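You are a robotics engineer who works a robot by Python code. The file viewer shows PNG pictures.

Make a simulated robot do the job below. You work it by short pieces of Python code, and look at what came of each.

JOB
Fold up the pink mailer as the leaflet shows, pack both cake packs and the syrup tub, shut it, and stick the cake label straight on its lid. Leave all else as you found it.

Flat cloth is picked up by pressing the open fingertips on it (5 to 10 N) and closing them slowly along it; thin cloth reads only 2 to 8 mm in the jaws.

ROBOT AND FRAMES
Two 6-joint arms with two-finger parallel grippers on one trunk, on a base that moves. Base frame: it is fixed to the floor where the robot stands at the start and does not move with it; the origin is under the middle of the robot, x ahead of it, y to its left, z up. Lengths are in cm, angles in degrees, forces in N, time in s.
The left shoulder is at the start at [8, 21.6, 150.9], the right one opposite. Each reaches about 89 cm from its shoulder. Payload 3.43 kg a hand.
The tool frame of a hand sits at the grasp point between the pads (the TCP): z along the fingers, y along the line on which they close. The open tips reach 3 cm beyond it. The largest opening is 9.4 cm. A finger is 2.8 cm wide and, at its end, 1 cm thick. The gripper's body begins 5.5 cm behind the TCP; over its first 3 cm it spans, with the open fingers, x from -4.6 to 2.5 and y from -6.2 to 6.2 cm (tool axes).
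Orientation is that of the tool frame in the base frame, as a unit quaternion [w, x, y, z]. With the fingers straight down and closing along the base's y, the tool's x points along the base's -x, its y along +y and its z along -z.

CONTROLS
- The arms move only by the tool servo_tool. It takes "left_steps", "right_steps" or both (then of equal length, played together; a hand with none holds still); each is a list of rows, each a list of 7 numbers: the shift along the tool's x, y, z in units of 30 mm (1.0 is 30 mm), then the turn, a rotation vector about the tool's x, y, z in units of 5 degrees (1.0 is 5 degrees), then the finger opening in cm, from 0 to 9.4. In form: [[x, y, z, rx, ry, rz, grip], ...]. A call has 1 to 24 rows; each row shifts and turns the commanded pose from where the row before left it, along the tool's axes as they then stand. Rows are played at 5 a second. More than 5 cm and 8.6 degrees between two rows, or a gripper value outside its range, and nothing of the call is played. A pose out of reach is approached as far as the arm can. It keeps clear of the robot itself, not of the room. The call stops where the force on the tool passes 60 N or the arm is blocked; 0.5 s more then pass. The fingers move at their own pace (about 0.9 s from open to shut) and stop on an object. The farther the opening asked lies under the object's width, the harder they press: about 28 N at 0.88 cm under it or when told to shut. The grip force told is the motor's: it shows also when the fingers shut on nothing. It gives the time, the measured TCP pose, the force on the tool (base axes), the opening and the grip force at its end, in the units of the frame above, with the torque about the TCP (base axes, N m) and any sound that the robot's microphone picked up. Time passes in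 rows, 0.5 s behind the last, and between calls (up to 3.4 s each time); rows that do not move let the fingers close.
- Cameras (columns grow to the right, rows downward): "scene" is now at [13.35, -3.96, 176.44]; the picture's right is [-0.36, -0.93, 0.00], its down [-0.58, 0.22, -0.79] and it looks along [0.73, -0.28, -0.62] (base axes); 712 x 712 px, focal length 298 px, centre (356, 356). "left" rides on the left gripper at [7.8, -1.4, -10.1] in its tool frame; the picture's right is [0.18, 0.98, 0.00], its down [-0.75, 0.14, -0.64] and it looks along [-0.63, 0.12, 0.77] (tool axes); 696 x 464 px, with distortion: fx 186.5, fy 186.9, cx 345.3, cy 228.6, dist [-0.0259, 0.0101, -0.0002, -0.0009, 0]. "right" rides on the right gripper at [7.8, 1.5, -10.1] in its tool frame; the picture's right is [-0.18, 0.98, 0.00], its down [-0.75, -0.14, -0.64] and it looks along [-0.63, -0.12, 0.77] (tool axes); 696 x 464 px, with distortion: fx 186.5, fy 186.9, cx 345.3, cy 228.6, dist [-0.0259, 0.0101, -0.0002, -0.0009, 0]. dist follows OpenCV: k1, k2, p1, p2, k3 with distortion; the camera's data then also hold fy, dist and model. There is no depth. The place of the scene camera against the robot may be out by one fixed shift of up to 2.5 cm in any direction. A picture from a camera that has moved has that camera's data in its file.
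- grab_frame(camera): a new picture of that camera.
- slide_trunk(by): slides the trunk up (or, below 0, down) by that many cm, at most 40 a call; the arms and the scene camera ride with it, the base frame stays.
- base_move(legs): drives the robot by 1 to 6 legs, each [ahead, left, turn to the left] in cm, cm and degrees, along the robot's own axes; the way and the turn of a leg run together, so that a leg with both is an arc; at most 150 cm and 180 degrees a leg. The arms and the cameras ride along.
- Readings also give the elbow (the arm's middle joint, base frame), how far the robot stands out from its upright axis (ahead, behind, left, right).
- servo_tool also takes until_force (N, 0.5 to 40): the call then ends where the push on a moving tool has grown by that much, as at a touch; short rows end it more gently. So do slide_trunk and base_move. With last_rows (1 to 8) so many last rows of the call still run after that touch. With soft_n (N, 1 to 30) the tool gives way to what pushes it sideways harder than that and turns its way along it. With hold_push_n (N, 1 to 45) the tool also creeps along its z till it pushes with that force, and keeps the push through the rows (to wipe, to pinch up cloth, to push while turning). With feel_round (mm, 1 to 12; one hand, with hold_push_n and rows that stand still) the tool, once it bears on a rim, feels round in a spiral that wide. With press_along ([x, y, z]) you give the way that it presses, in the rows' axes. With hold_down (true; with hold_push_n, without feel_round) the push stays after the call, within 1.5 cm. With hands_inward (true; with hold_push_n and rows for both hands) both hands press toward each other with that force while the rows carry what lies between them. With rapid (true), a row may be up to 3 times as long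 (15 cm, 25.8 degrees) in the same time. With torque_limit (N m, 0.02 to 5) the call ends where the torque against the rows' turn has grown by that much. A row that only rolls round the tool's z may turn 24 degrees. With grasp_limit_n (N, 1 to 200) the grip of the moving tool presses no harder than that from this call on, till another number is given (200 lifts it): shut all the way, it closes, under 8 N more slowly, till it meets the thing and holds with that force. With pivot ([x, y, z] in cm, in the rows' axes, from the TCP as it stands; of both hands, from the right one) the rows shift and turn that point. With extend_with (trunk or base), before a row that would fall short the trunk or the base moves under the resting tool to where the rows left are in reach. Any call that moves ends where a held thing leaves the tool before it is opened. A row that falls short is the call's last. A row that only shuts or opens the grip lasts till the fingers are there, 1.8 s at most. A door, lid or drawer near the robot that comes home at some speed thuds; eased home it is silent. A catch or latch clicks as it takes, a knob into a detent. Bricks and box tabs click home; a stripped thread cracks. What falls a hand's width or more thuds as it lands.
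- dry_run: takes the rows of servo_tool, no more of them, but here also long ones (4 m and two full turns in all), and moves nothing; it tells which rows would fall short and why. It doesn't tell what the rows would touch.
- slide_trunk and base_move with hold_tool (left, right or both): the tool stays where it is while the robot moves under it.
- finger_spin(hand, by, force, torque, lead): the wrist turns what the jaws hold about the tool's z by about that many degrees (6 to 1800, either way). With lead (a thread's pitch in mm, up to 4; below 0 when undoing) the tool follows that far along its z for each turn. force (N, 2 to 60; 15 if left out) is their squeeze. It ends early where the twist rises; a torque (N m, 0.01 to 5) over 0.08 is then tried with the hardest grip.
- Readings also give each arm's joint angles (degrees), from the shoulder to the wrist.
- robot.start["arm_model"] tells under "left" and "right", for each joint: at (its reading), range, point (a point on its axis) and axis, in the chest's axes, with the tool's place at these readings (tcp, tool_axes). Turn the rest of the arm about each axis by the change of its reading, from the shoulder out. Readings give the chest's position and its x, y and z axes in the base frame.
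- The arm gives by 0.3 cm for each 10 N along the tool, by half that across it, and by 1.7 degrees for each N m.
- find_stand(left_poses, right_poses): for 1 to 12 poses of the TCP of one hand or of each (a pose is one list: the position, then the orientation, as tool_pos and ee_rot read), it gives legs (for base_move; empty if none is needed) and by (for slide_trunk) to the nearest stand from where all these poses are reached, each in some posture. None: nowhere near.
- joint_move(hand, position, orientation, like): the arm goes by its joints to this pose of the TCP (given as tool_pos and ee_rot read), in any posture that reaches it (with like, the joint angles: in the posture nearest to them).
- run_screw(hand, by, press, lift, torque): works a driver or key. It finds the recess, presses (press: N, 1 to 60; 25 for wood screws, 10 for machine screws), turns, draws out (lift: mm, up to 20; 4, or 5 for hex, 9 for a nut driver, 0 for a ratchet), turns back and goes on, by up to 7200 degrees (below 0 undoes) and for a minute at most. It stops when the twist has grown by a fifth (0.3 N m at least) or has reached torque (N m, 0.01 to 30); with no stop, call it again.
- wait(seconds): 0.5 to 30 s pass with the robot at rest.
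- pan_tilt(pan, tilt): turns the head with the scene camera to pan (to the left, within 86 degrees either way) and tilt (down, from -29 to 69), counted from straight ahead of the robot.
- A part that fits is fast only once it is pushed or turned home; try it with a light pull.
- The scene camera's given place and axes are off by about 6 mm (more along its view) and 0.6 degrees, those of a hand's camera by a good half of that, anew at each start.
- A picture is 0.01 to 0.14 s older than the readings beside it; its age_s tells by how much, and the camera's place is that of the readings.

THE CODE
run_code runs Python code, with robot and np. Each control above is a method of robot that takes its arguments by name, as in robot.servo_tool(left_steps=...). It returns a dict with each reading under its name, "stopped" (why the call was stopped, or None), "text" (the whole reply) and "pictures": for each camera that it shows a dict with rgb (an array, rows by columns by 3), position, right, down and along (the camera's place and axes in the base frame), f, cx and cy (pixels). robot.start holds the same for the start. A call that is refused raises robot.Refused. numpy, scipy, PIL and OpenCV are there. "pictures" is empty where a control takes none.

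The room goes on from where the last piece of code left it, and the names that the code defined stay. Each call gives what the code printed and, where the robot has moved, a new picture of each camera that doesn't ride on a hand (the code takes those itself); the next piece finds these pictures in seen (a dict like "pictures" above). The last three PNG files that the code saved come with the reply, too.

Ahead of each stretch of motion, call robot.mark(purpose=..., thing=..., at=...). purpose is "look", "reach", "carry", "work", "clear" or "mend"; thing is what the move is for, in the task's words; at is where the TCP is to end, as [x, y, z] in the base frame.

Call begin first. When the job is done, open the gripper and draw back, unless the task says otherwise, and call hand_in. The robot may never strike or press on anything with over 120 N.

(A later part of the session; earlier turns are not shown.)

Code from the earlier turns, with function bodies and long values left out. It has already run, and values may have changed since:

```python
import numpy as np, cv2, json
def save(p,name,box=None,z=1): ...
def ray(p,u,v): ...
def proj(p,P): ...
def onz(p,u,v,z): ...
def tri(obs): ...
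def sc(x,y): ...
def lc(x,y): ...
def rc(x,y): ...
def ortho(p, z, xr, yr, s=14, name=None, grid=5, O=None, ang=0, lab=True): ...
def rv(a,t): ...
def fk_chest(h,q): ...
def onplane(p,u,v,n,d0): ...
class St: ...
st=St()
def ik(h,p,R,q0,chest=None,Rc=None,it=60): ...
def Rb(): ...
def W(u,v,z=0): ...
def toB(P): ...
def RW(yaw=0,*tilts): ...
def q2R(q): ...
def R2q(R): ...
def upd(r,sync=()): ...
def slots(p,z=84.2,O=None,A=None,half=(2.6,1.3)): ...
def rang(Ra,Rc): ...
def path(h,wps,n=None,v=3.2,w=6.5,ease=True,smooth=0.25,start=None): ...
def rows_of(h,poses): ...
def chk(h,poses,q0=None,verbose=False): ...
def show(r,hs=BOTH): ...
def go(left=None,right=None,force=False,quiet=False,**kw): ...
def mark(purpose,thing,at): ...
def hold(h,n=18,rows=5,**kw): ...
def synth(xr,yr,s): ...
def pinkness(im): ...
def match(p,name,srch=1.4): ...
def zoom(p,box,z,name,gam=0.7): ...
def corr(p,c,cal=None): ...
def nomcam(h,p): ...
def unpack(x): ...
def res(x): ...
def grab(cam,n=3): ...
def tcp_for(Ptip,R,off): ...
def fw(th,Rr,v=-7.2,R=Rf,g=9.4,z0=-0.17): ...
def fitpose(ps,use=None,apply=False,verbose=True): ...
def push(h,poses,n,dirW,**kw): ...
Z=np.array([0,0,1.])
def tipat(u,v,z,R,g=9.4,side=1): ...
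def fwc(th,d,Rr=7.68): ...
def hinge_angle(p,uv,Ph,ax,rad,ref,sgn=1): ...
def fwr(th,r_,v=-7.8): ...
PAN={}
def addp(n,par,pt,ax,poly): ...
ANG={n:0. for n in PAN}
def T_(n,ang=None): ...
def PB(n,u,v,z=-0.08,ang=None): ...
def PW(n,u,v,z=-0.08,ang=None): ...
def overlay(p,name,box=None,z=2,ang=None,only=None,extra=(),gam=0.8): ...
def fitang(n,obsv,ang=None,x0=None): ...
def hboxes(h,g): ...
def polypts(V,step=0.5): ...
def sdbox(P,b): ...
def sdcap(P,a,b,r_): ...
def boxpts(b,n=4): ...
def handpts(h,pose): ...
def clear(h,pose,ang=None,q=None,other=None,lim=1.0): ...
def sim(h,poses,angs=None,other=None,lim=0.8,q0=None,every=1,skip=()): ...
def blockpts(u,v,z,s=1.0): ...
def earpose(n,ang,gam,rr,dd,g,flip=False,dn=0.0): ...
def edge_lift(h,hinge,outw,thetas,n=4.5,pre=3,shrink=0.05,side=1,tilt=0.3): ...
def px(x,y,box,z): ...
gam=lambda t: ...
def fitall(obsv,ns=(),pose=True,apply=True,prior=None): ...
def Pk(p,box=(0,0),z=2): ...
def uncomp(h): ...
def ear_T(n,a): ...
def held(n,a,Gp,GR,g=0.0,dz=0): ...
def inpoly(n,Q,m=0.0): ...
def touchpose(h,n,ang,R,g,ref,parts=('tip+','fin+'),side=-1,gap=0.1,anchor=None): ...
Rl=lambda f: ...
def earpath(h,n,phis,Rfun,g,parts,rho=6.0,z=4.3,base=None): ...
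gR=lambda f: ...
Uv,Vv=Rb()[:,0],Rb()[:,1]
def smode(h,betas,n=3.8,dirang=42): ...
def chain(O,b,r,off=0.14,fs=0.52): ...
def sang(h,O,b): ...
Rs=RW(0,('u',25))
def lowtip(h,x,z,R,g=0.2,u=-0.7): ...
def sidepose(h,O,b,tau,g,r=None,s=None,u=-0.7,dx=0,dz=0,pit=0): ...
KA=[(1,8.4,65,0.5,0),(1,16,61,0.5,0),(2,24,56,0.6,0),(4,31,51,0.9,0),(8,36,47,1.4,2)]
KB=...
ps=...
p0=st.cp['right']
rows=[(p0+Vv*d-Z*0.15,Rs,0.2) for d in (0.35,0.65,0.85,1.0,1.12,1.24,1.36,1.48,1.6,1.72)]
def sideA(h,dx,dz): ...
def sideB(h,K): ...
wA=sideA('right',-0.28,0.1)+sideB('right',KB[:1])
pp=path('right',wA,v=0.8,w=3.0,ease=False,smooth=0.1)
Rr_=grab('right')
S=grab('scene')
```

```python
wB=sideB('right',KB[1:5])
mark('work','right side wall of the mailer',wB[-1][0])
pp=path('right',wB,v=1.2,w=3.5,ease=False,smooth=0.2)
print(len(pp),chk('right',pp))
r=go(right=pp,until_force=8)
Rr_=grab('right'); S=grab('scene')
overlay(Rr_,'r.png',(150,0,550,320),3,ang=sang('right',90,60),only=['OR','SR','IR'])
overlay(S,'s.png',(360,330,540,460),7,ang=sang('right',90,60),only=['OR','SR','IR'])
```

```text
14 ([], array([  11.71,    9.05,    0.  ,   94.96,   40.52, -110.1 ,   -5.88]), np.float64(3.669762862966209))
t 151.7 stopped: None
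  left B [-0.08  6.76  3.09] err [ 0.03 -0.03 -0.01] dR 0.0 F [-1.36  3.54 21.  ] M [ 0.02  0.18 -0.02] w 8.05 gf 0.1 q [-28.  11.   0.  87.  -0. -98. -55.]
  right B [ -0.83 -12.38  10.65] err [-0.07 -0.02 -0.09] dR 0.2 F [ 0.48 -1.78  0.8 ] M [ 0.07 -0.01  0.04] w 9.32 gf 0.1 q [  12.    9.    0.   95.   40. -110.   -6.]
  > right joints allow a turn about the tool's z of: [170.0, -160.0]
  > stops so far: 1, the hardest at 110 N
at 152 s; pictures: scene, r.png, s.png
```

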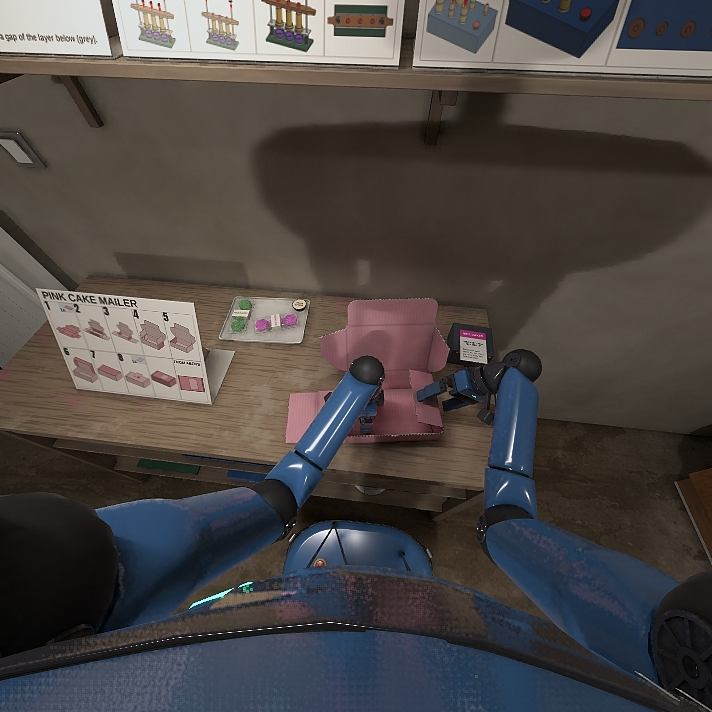

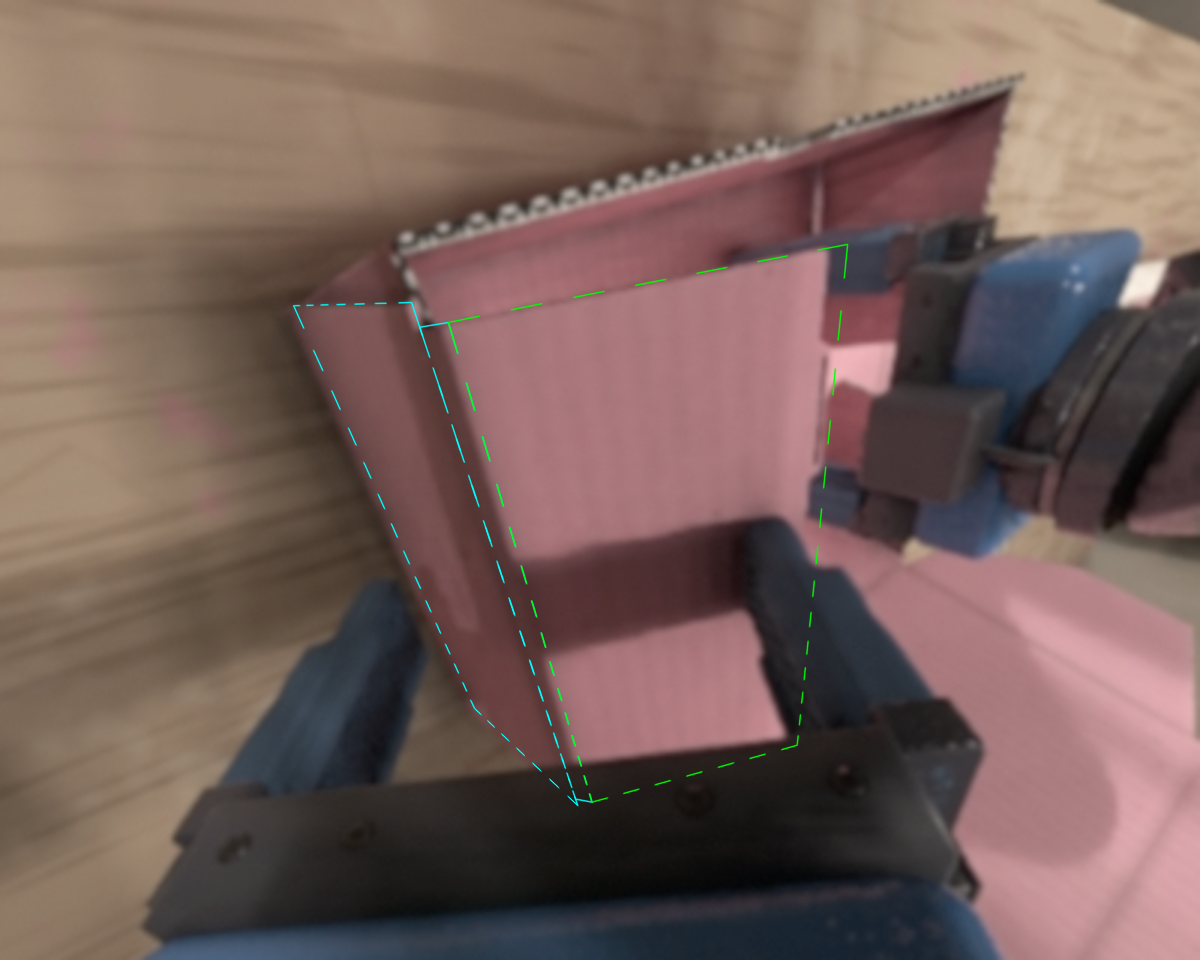

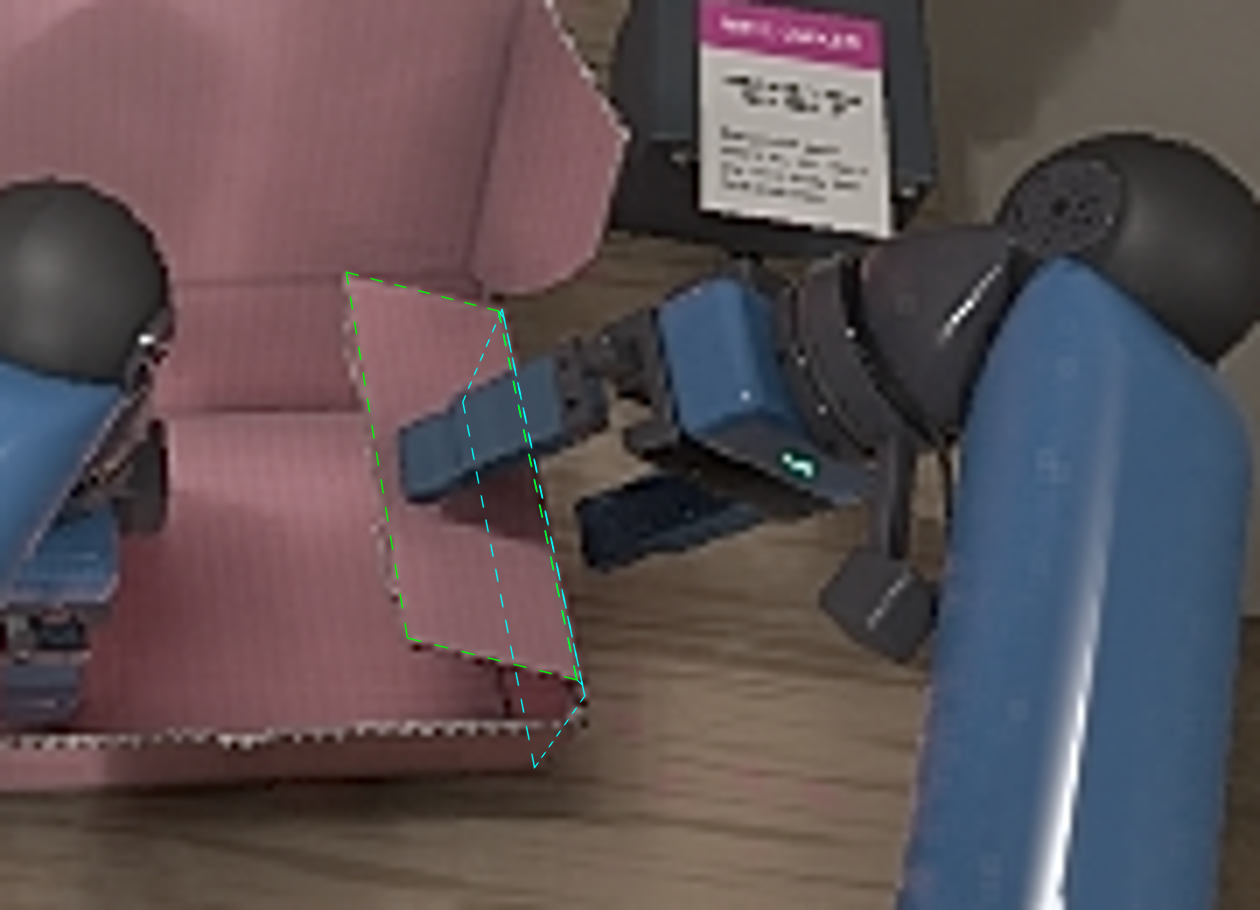

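```python
ANG.update(sang('right',90,62))
zoom(S,(280,270,540,460),5,'s.png',0.8)
overlay(S,'s2.png',(280,270,540,460),5)
L_=grab('left'); zoom(L_,(0,0,696,464),2,'l.png',0.8)
```

```text
at 152 s; pictures: s.png, s2.png, l.png
```

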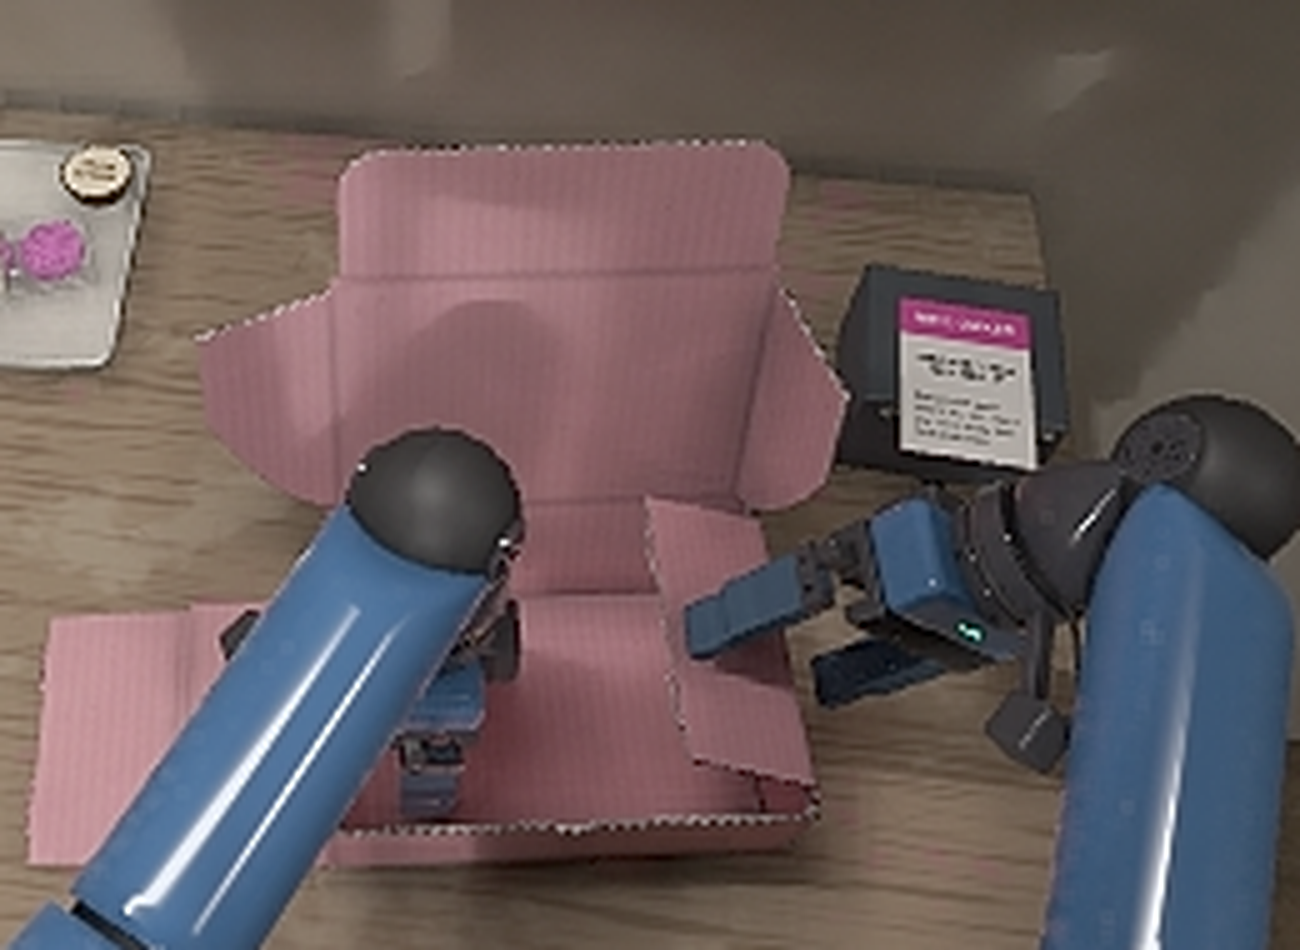

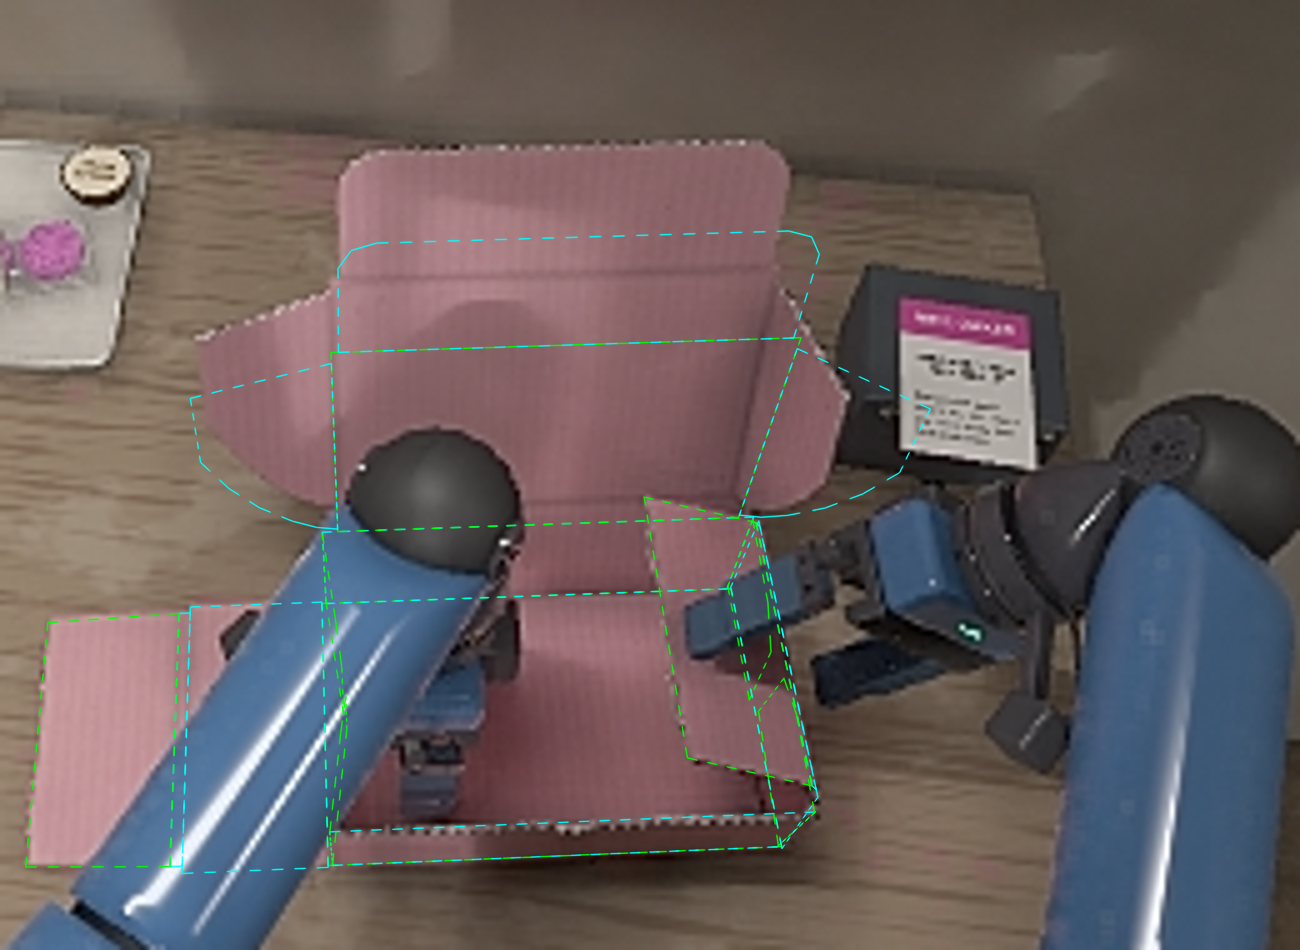

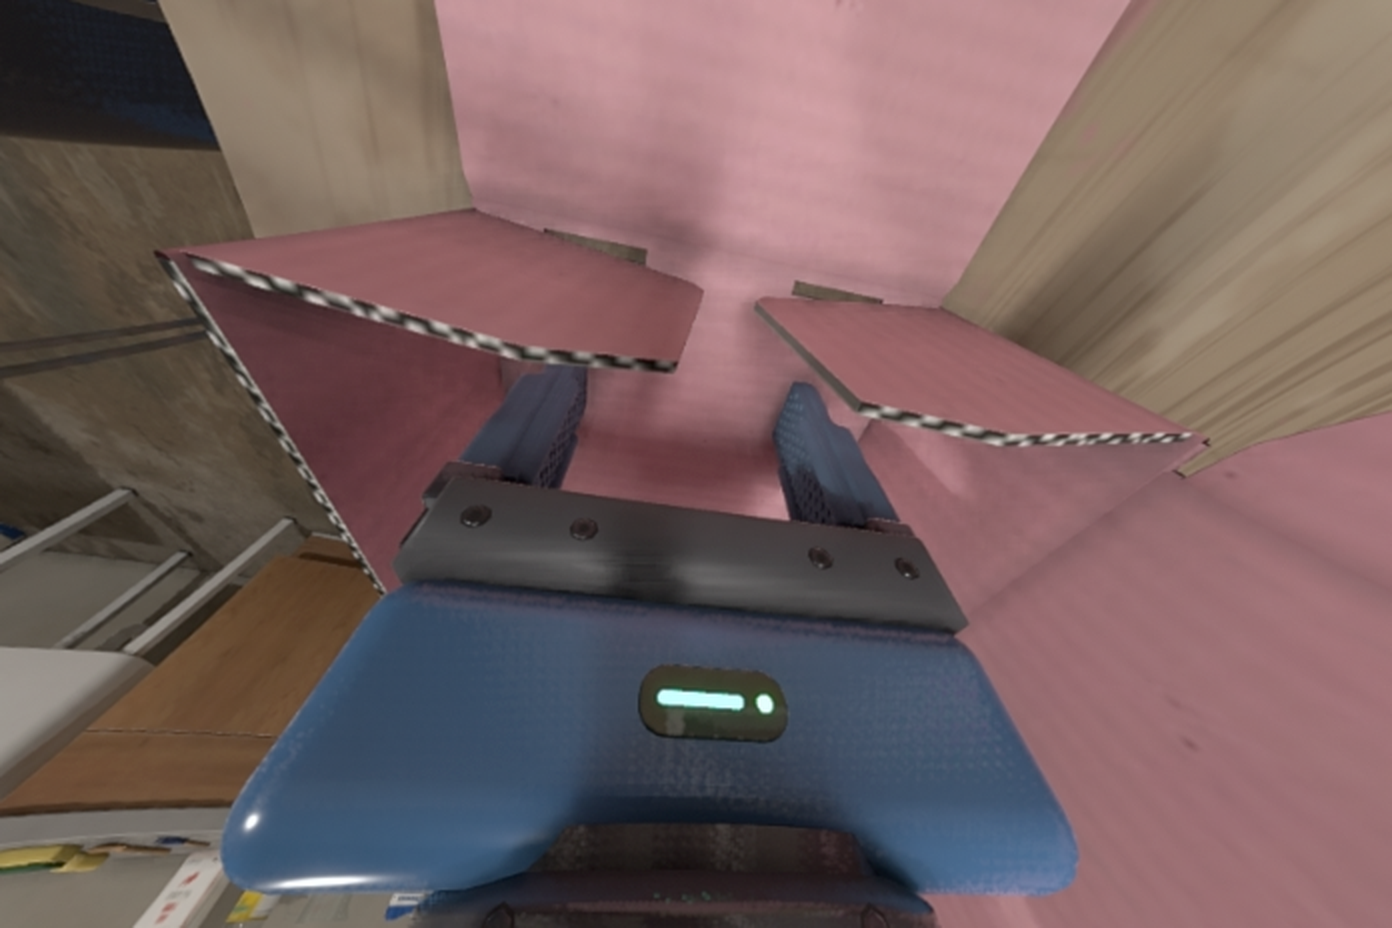

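```python
P=Pk(S,(280,270),5); Pl=Pk(L_,(0,0),2)
obs=[P(560,147,'T',((38.1,-9),(38.1,9))),P(400,152,'T',((38.1,-9),(38.1,9))),P(740,142,'T',((38.1,-9),(38.1,9))),
P(560,275,'lid',((31,-9),(31,9))),P(360,281,'lid',((31,-9),(31,9))),P(760,267,'lid',((31,-9),(31,9))),
P(600,503,'B',((15.7,-9),(15.7,9))),P(847,396,'wR',(27.9,-18.05)),P(196,340,'wL',(27.9,18.05)),P(834,462,'wR',(22.6,-18.05)),
Pl(1207,442,'B',(15.7,12)),Pl(860,405,'eBL',(13.9,19.45)),Pl(757,303,'eBL',(8.15,19.45)),Pl(1003,440,'eBL',(15.1,17.1)),
Pl(160,252,'F',(-15.6,12)),Pl(675,368,'eFL',(-13.9,19.45)),Pl(702,290,'eFL',(-8.15,19.45))]
fitall(obs,['B','lid','T','wR','wL','eBL','F','eFL'],pose=False)
overlay(S,'s2.png',(280,270,540,460),5)
overlay(L_,'l.png',(0,0,696,464),2)
print([PB('wR',*x[:2]).round(1) for x in PAN['wR'][3]])
print([PB('IR',*x[:2]).round(1) for x in PAN['IR'][3]])
print([PB('eBR',*x[:2]).round(1) for x in PAN['eBR'][3]])
```

```text
pose [0. 0. 0.] {'B': 75.1, 'lid': -1.2, 'T': 0.9, 'wR': 67.6, 'wL': 3.4, 'eBL': 96.4, 'F': 84.2, 'eFL': 98.5} res [ 0.  -0.1  0.  -0.5 -0.4  0.  -1.2  0.2 -1.2  0.7  0.   0.6  0.1 -2.7
  0.7 -1.9  0.9  3.   0.1 -0.4 -0.8  0.2 -2.8  0.1 -0.6  0.3  0.7 -0.1
 -0.2  1.7 -0.4  0.1  0.1 -0.1 -0.4 -0.1 -0. ]
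[array([  9.9, -11.2,   7.7]), array([  9. , -11.6,   8.3]), array([  8. , -12.1,   9.3]), array([  6.9, -12.7,  11.1]), array([  6.1, -13.3,  13.3]), array([  5.7, -13.8,  15.9]), array([  7.1, -13.8,  21. ]), array([ 13.9, -11.2,  21.4])]
[array([ -7.6, -11.9,   8.3]), array([  7.6, -11.9,   8.3]), array([ 7.2, -5.1, 11.9]), array([-7.2, -5.1, 11.9])]
[array([  7.9, -12. ,   0.2]), array([  0.7, -11.9,   2.1]), array([  2.2, -11.9,   7.7]), array([  4.8, -11.9,   8.2]), array([  9.8, -12. ,   7.3])]
at 152 s; pictures: s2.png, l.png
```

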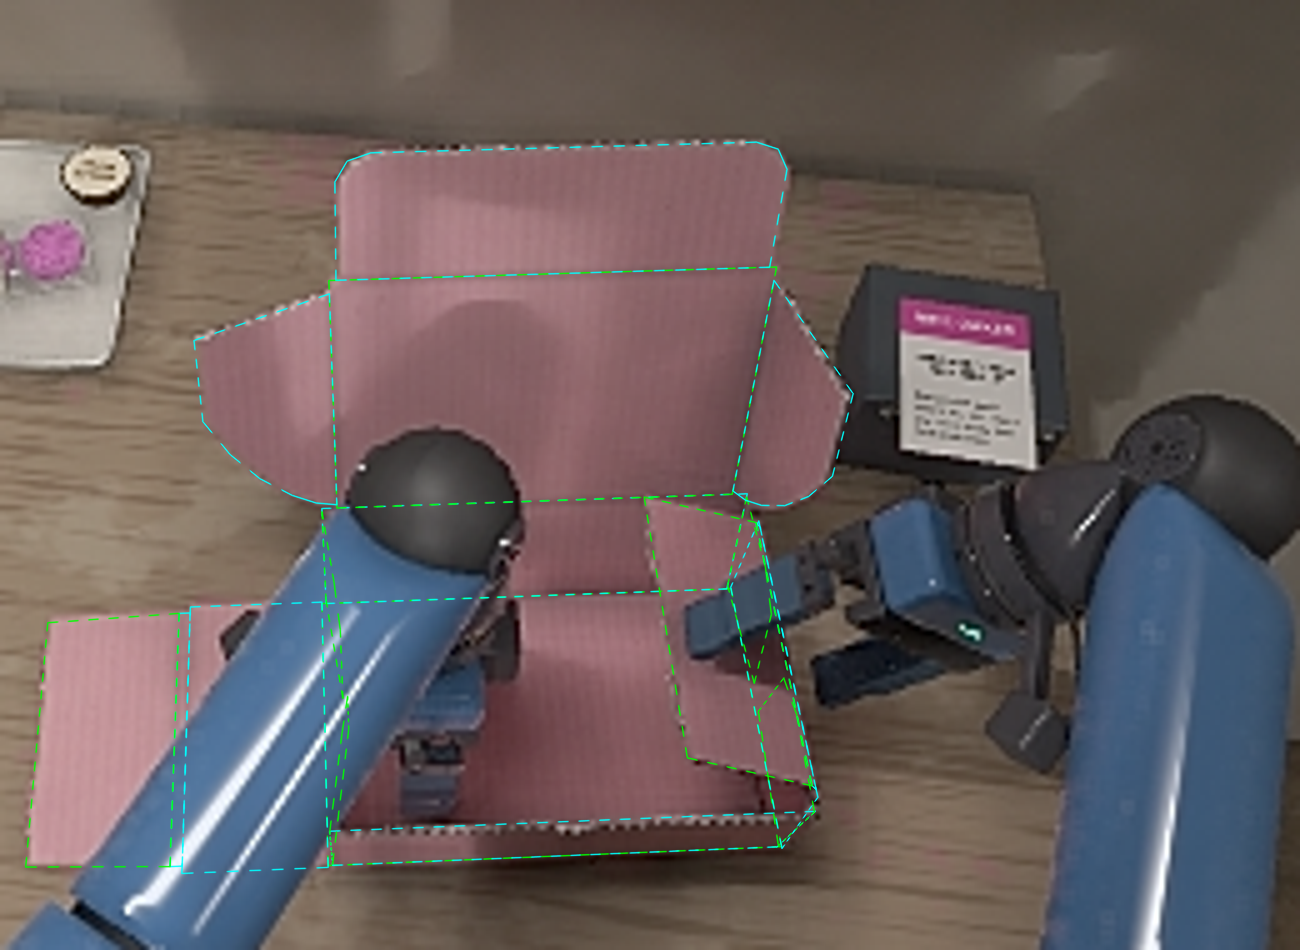

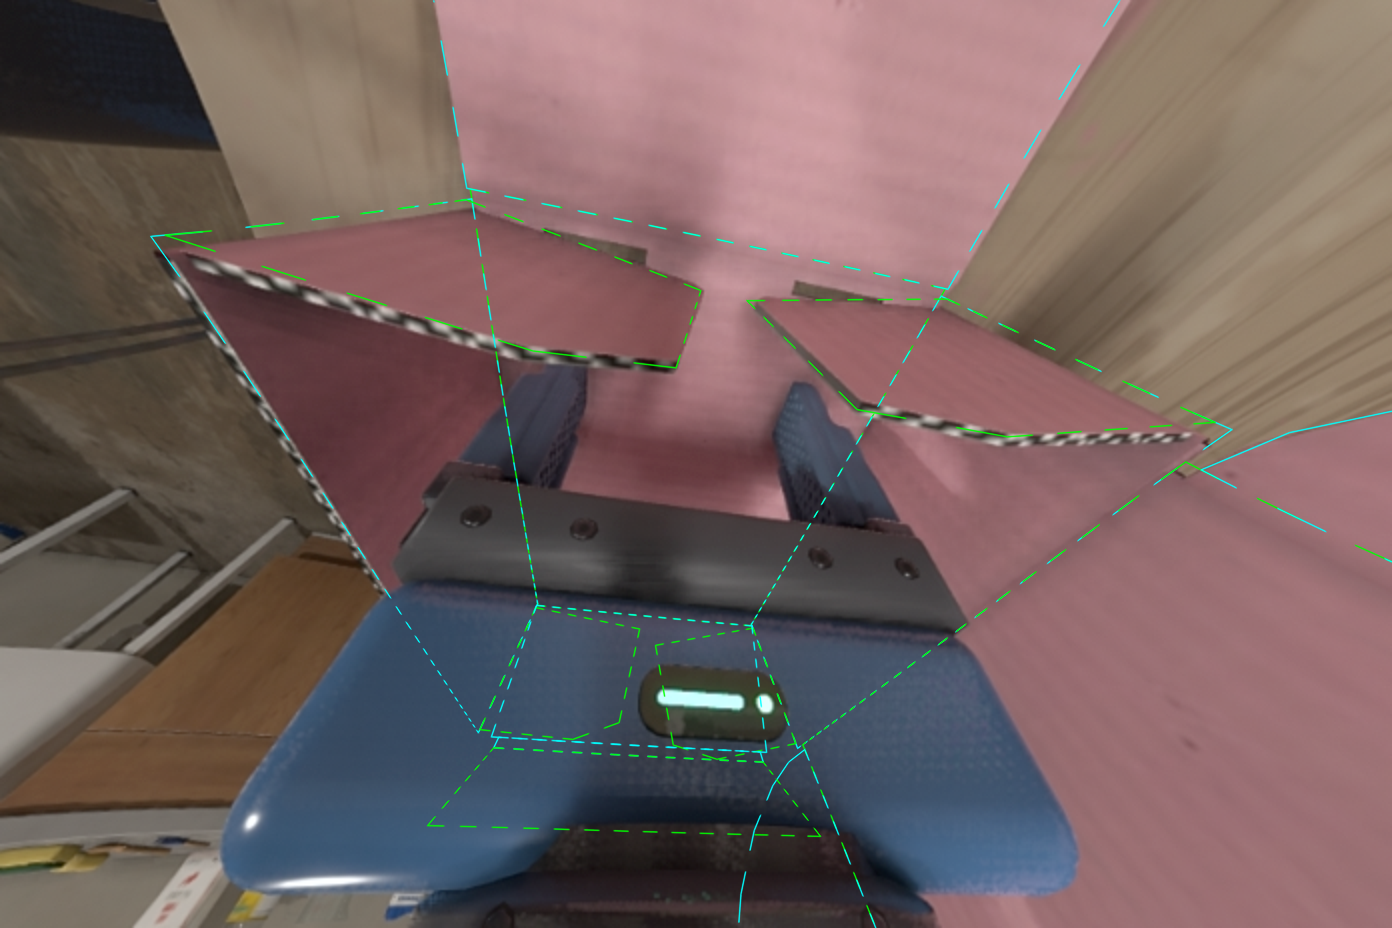

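```python
wC=sideB('right',KB[5:7])
mark('work','right inner side wall of the mailer',wC[-1][0])
pp=path('right',wC,v=0.8,w=2.5,ease=False,smooth=0.2)
print(len(pp),chk('right',pp))
r=go(right=pp,until_force=7)
ANG.update(sang('right',91,120))
Rr_=grab('right'); S=grab('scene')
overlay(Rr_,'r.png',(150,0,550,320),3,only=['OR','SR','IR','F','eFR'])
overlay(S,'s2.png',(280,270,540,460),5)
```

```text
10 ([], array([  -0.66,    7.77,    0.  ,   96.31,   17.55, -105.62,   -2.44]), np.float64(2.3173211787169805))
t 153.7 stopped: stopped in row 6 (right hand): the force on the tool changed by as much as was asked; the commanded pose now lies on the row's line, as far along as the tool got
  left B [-0.08  6.76  3.09] err [ 0.03 -0.03 -0.01] dR 0.0 F [-1.79  2.12 20.  ] M [ 0.02  0.16 -0.03] w 8.05 gf 0.1 q [-28.  11.   0.  87.  -0. -98. -55.]
  right B [ -0.72 -11.04   8.34] err [0. 0. 0.] dR 0.0 F [-1.09 -0.25  2.5 ] M [0.17 0.02 0.04] w 8.28 gf 0.6 q [   5.    9.    0.   94.   30. -108.   -5.]
  > right joints allow a turn about the tool's z of: [170.0, -160.0]
  > stops so far: 1, the hardest at 110 N
  > stopped in row 6 (right hand): the force on the tool changed by as much as was asked; the commanded pose now lies on the row's line, as far along as the tool got
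at 154 s; pictures: scene, r.png, s2.png
```

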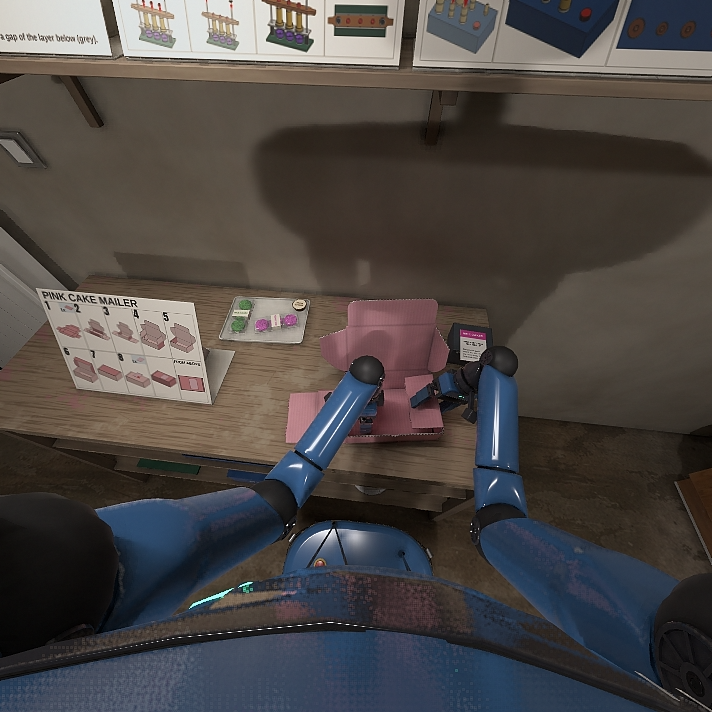

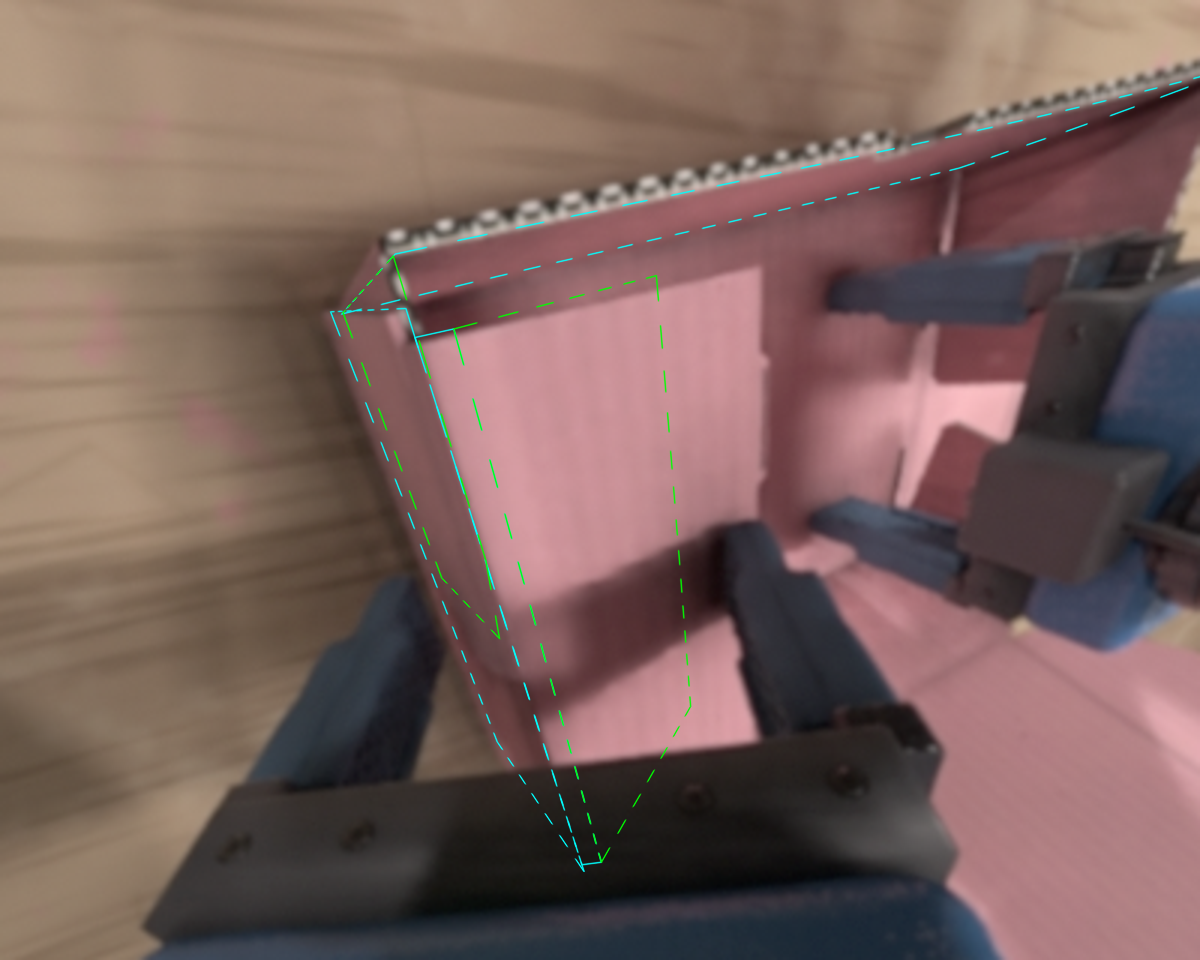

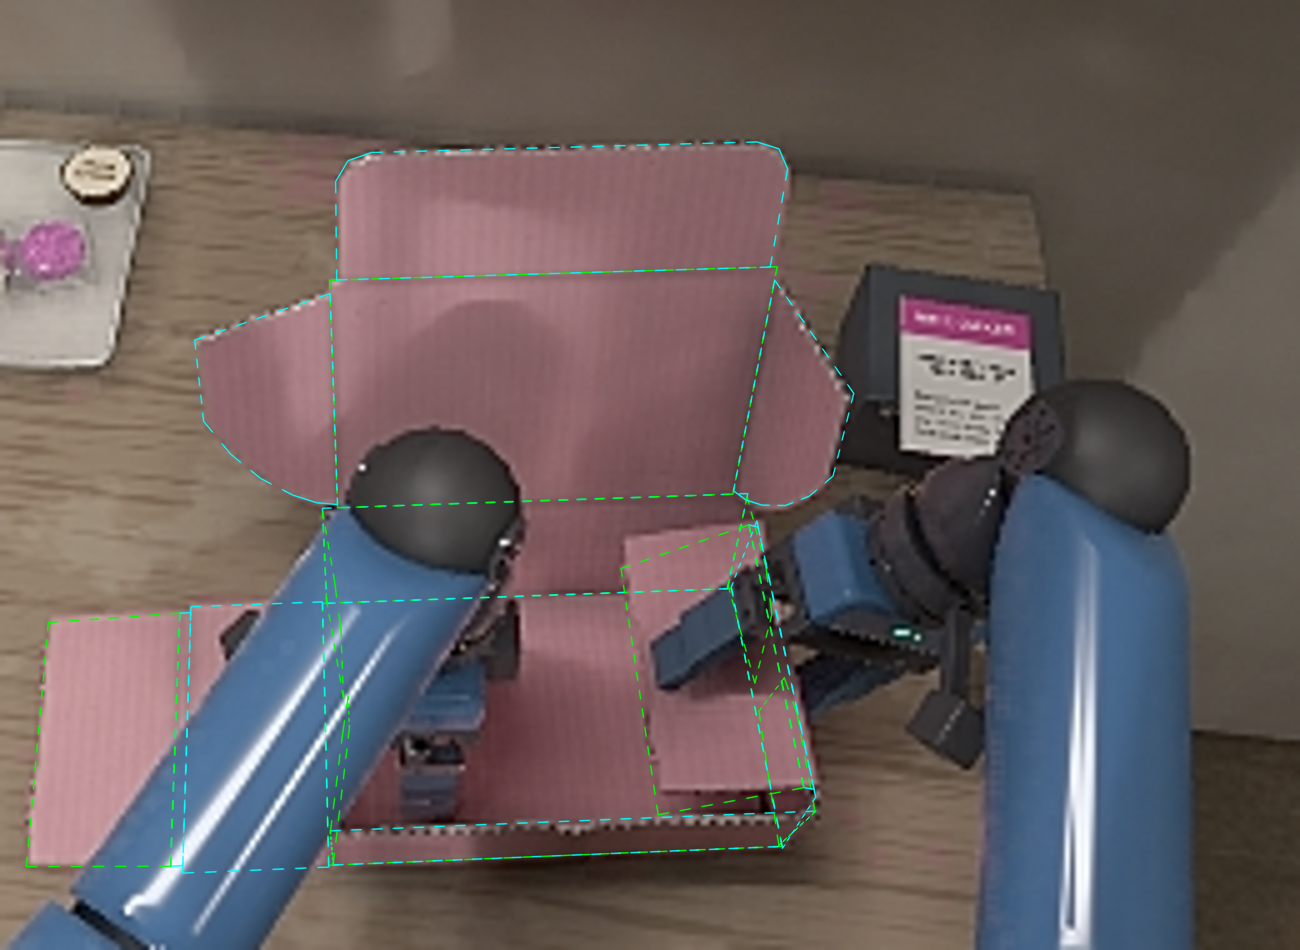

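```python
P=Pk(S,(280,270),5); Pr=Pk(Rr_,(150,0),3)
obs=[P(560,151,'T',((38.1,-9),(38.1,9))),P(560,277,'lid',((31,-9),(31,9))),P(848,398,'wR',(27.9,-18.05)),
P(626,536,'IR',(7.25,-28.4)),P(661,790,'IR',(-7.25,-28.4)),Pr(760,267,'IR',(-7.25,-28.4)),Pr(412,340,'SR',(-7.55,-20.4))]
fitall(obs,['B','wR','OR','SR','IR'],pose=False,prior={'SR':10,'OR':3})
zoom(Rr_,(230,50,430,270),5,'r.png',0.8)
def pinchpose(n,ref,ang=None,depth=0,g=3.2,yref=None,zdir=None):
    Rp,tp=ear_T(n,ang or {}); nn=Rp[:,2]; yref=Vv if yref is None else yref
    y=nn*np.sign(nn@yref); z=-Z if zdir is None else zdir; z=z-y*(z@y); z/=np.linalg.norm(z); R=np.c_[np.cross(y,z),y,z]
    return (Rp@[ref[0],ref[1],-0.08]+tp+z*depth,R,g)
def carry(n,pose,a0,a1):
    R0,t0=ear_T(n,a0); R1,t1=ear_T(n,a1); D=R1@R0.T
    return (D@(pose[0]-t0)+t1,D@pose[1],pose[2])
gp=pinchpose('eBL',(13.2,16.9)); gp=(gp[0]-Vv*0.15,gp[1],gp[2]); print(toB(gp[0]))
uncomp('left')
RH=(st.p['right'],st.R['right'],8.3)
pl_=path('left',[(W(0.6,7.0,8.5),RW(-78),5.0),(W(2.8,9.4,12.4),RW(-35),3.2),(gp[0]+Z*5.6,gp[1],3.2),gp],v=2.6)
print(len(pl_)); q=sim('left',pl_,other=RH)
b0=ANG['B']; up=[carry('eBL',(gp[0],gp[1],0),{'B':b0},{'B':b}) for b in np.linspace(b0,89.5,8)[1:]]
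sim('left',up,[{'B':b} for b in np.linspace(b0,89.5,8)[1:]],other=RH,q0=q,every=3)
```

```text
pose [0. 0. 0.] {'B': 75.7, 'wR': 70.6, 'OR': 87.1, 'SR': 55.7, 'IR': 43.0} res [-0.1 -0.3 -0.2 -0.1 -0.1 -0.6  1.5 -0.7 -0.4  0.6 -0.3 -0.4  0.4  0.3
 -0.2 -1.3 -0.3]
[ 4.45 11.31  6.31]
20
0 [0.  6.7 2.8] q [-27  11  86   0 -97 -54] dq1  {'tip+/base': -0.24, 'tip-/base': -0.25, 'tip+/table': -0.04, 'tip-/table': -0.05}
1 [0.2 6.8 4.7] q [ -27   11   89    0 -101  -51] dq3  {}
2 [0.5 7.  7. ] q [ -27   12   93    0 -105  -46] dq4  {}
3 [0.8 7.2 8.5] q [ -26   13   95    0 -107  -41] dq5  {}
4 [1.1 7.5 9.3] q [ -26   13   96    0 -109  -35] dq5  {}
5 [1.4 7.9 9.9] q [ -25   13   96    0 -110  -30] dq5  {'tip+/eBL': 0.66}
6 [ 1.7  8.2 10.5] q [ -24   14   97    0 -111  -24] dq5  {'tip+/eBL': 0.16}
7 [ 2.1  8.6 11.1] q [ -24   14   97    0 -111  -18] dq5  {'tip+/eBL': 0.08}
8 [ 2.4  8.9 11.7] q [ -23   14   98    0 -112  -12] dq5  {'tip+/eBL': 0.57}
9 [ 2.7  9.3 12.1] q [ -23   15   98    0 -113   -7] dq5  {}
10 [ 3.   9.6 12.3] q [ -22   15   98    0 -113   -1] dq5  {}
11 [ 3.2  9.9 12.3] q [ -22   15   98    0 -113    5] dq5  {}
12 [ 3.5 10.2 12.2] q [ -21   15   98   -1 -113   11] dq5  {}
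13 [ 3.7 10.5 12.1] q [ -21   15   97   -1 -113   17] dq5  {}
14 [ 4.  10.8 12. ] q [ -20   16   97   -1 -113   22] dq5  {}
15 [ 4.2 11.1 11.9] q [ -20   16   96   -1 -113   28] dq5  {}
16 [ 4.4 11.2 10.9] q [ -20   15   95   -1 -111   33] dq4  {}
17 [ 4.4 11.3  8.8] q [ -20   15   92   -1 -108   33] dq3  {}
18 [ 4.4 11.3  6.9] q [ -20   14   89   -1 -105   33] dq3  {}
19 [ 4.4 11.3  6.3] q [ -20   14   88   -1 -104   33] dq1  {}
0 [ 4.2 11.3  6.2] q [ -20   13   90   -2 -102   34] dq1  {'tip+/eBL': -0.23, 'fin+/eBL': -0.23, 'tip-/eBL': 0.07, 'fin-/eBL': 0.07}
3 [ 3.6 11.3  5.8] q [-22   9  94  -5 -97  35] dq1  {'tip+/eBL': -0.23, 'fin+/eBL': -0.23, 'tip-/eBL': 0.07, 'fin-/eBL': 0.07}
6 [ 3.  11.3  5.3] q [-24   5  97  -8 -92  37] dq1  {'tip+/eBL': -0.23, 'fin+/eBL': -0.23, 'tip-/eBL': 0.07, 'fin-/eBL': 0.07}
at 154 s; pictures: r.png
```

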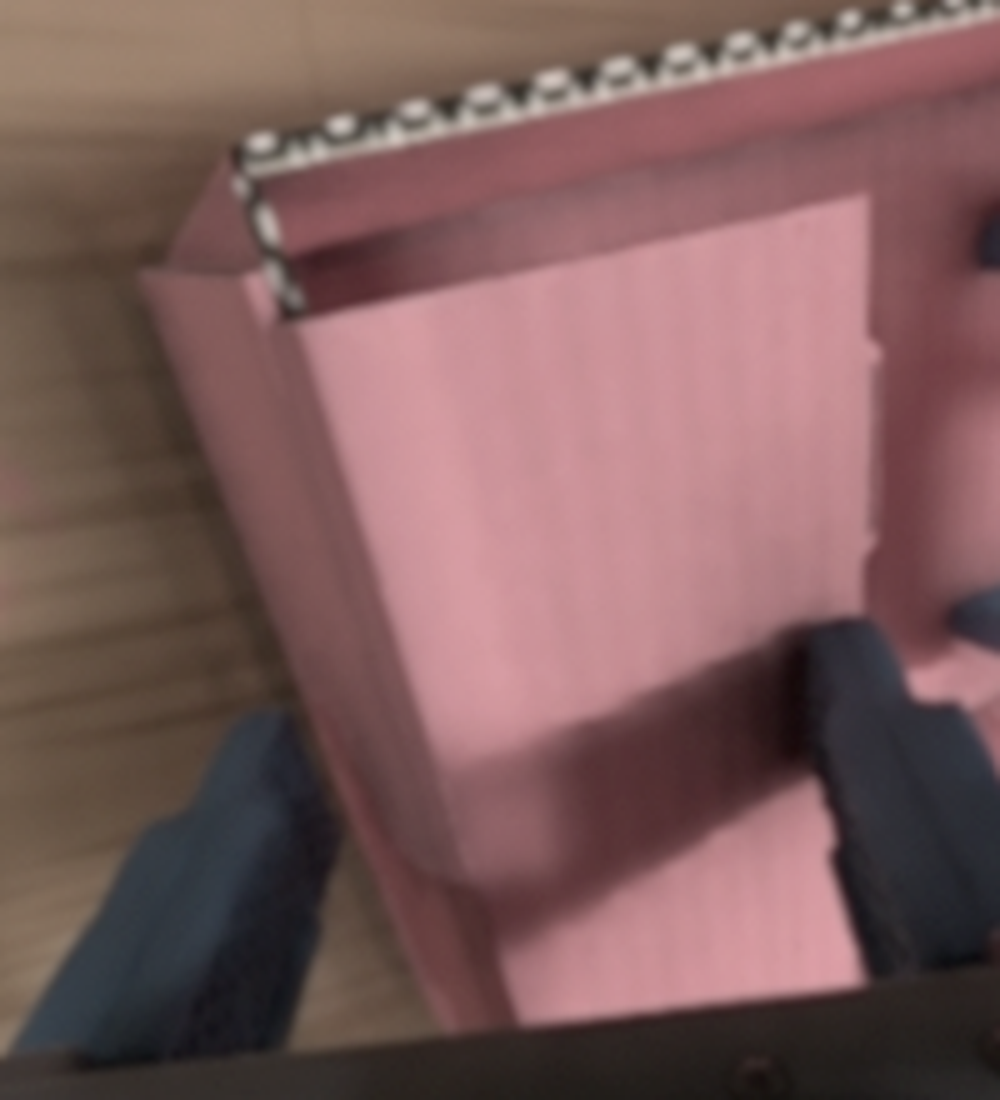

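```python
pl_=path('left',[(W(0.5,6.9,9.5),RW(-74),4.5),(W(2.6,8.8,12.5),RW(-38),3.2),(gp[0]+Z*5.8,gp[1],3.2),gp],v=2.8,w=7.5)
print(len(pl_)); 
ok=True
for p_ in pl_[1:]:
    c=clear('left',p_,None,None,RH,0.5)
    if c: print(c); ok=False
if ok:
    mark('mend','back wall of the mailer',gp[0])
    r=go(left=pl_)
    L_=grab('left'); S=grab('scene')
    overlay(L_,'l.png',(150,0,550,320),3,only=['B','eBL','base','eFL','F'])
    overlay(S,'s2.png',(280,270,540,460),5)
```

```text
17
t 157.5 stopped: None
  left B [ 4.21 11.46  6.61] err [-0.24  0.15  0.3 ] dR 0.5 F [ 0.3   0.01 -0.1 ] M [-0.02  0.01 -0.02] w 3.31 gf 0.0 q [ -20.   14.    0.   89.   -2. -104.   34.]
  right B [ -0.53 -11.05   8.17] err [ 0.18 -0.01 -0.17] dR 0.4 F [0.1 0.  1.4] M [ 0.08 -0.01 -0.01] w 8.26 gf 0.1 q [   5.    9.    0.   94.   30. -108.   -5.]
  > left joints allow a turn about the tool's z of: [200.0, -130.0]
  > stops so far: 1, the hardest at 110 N
at 157 s; pictures: scene, l.png, s2.png
```

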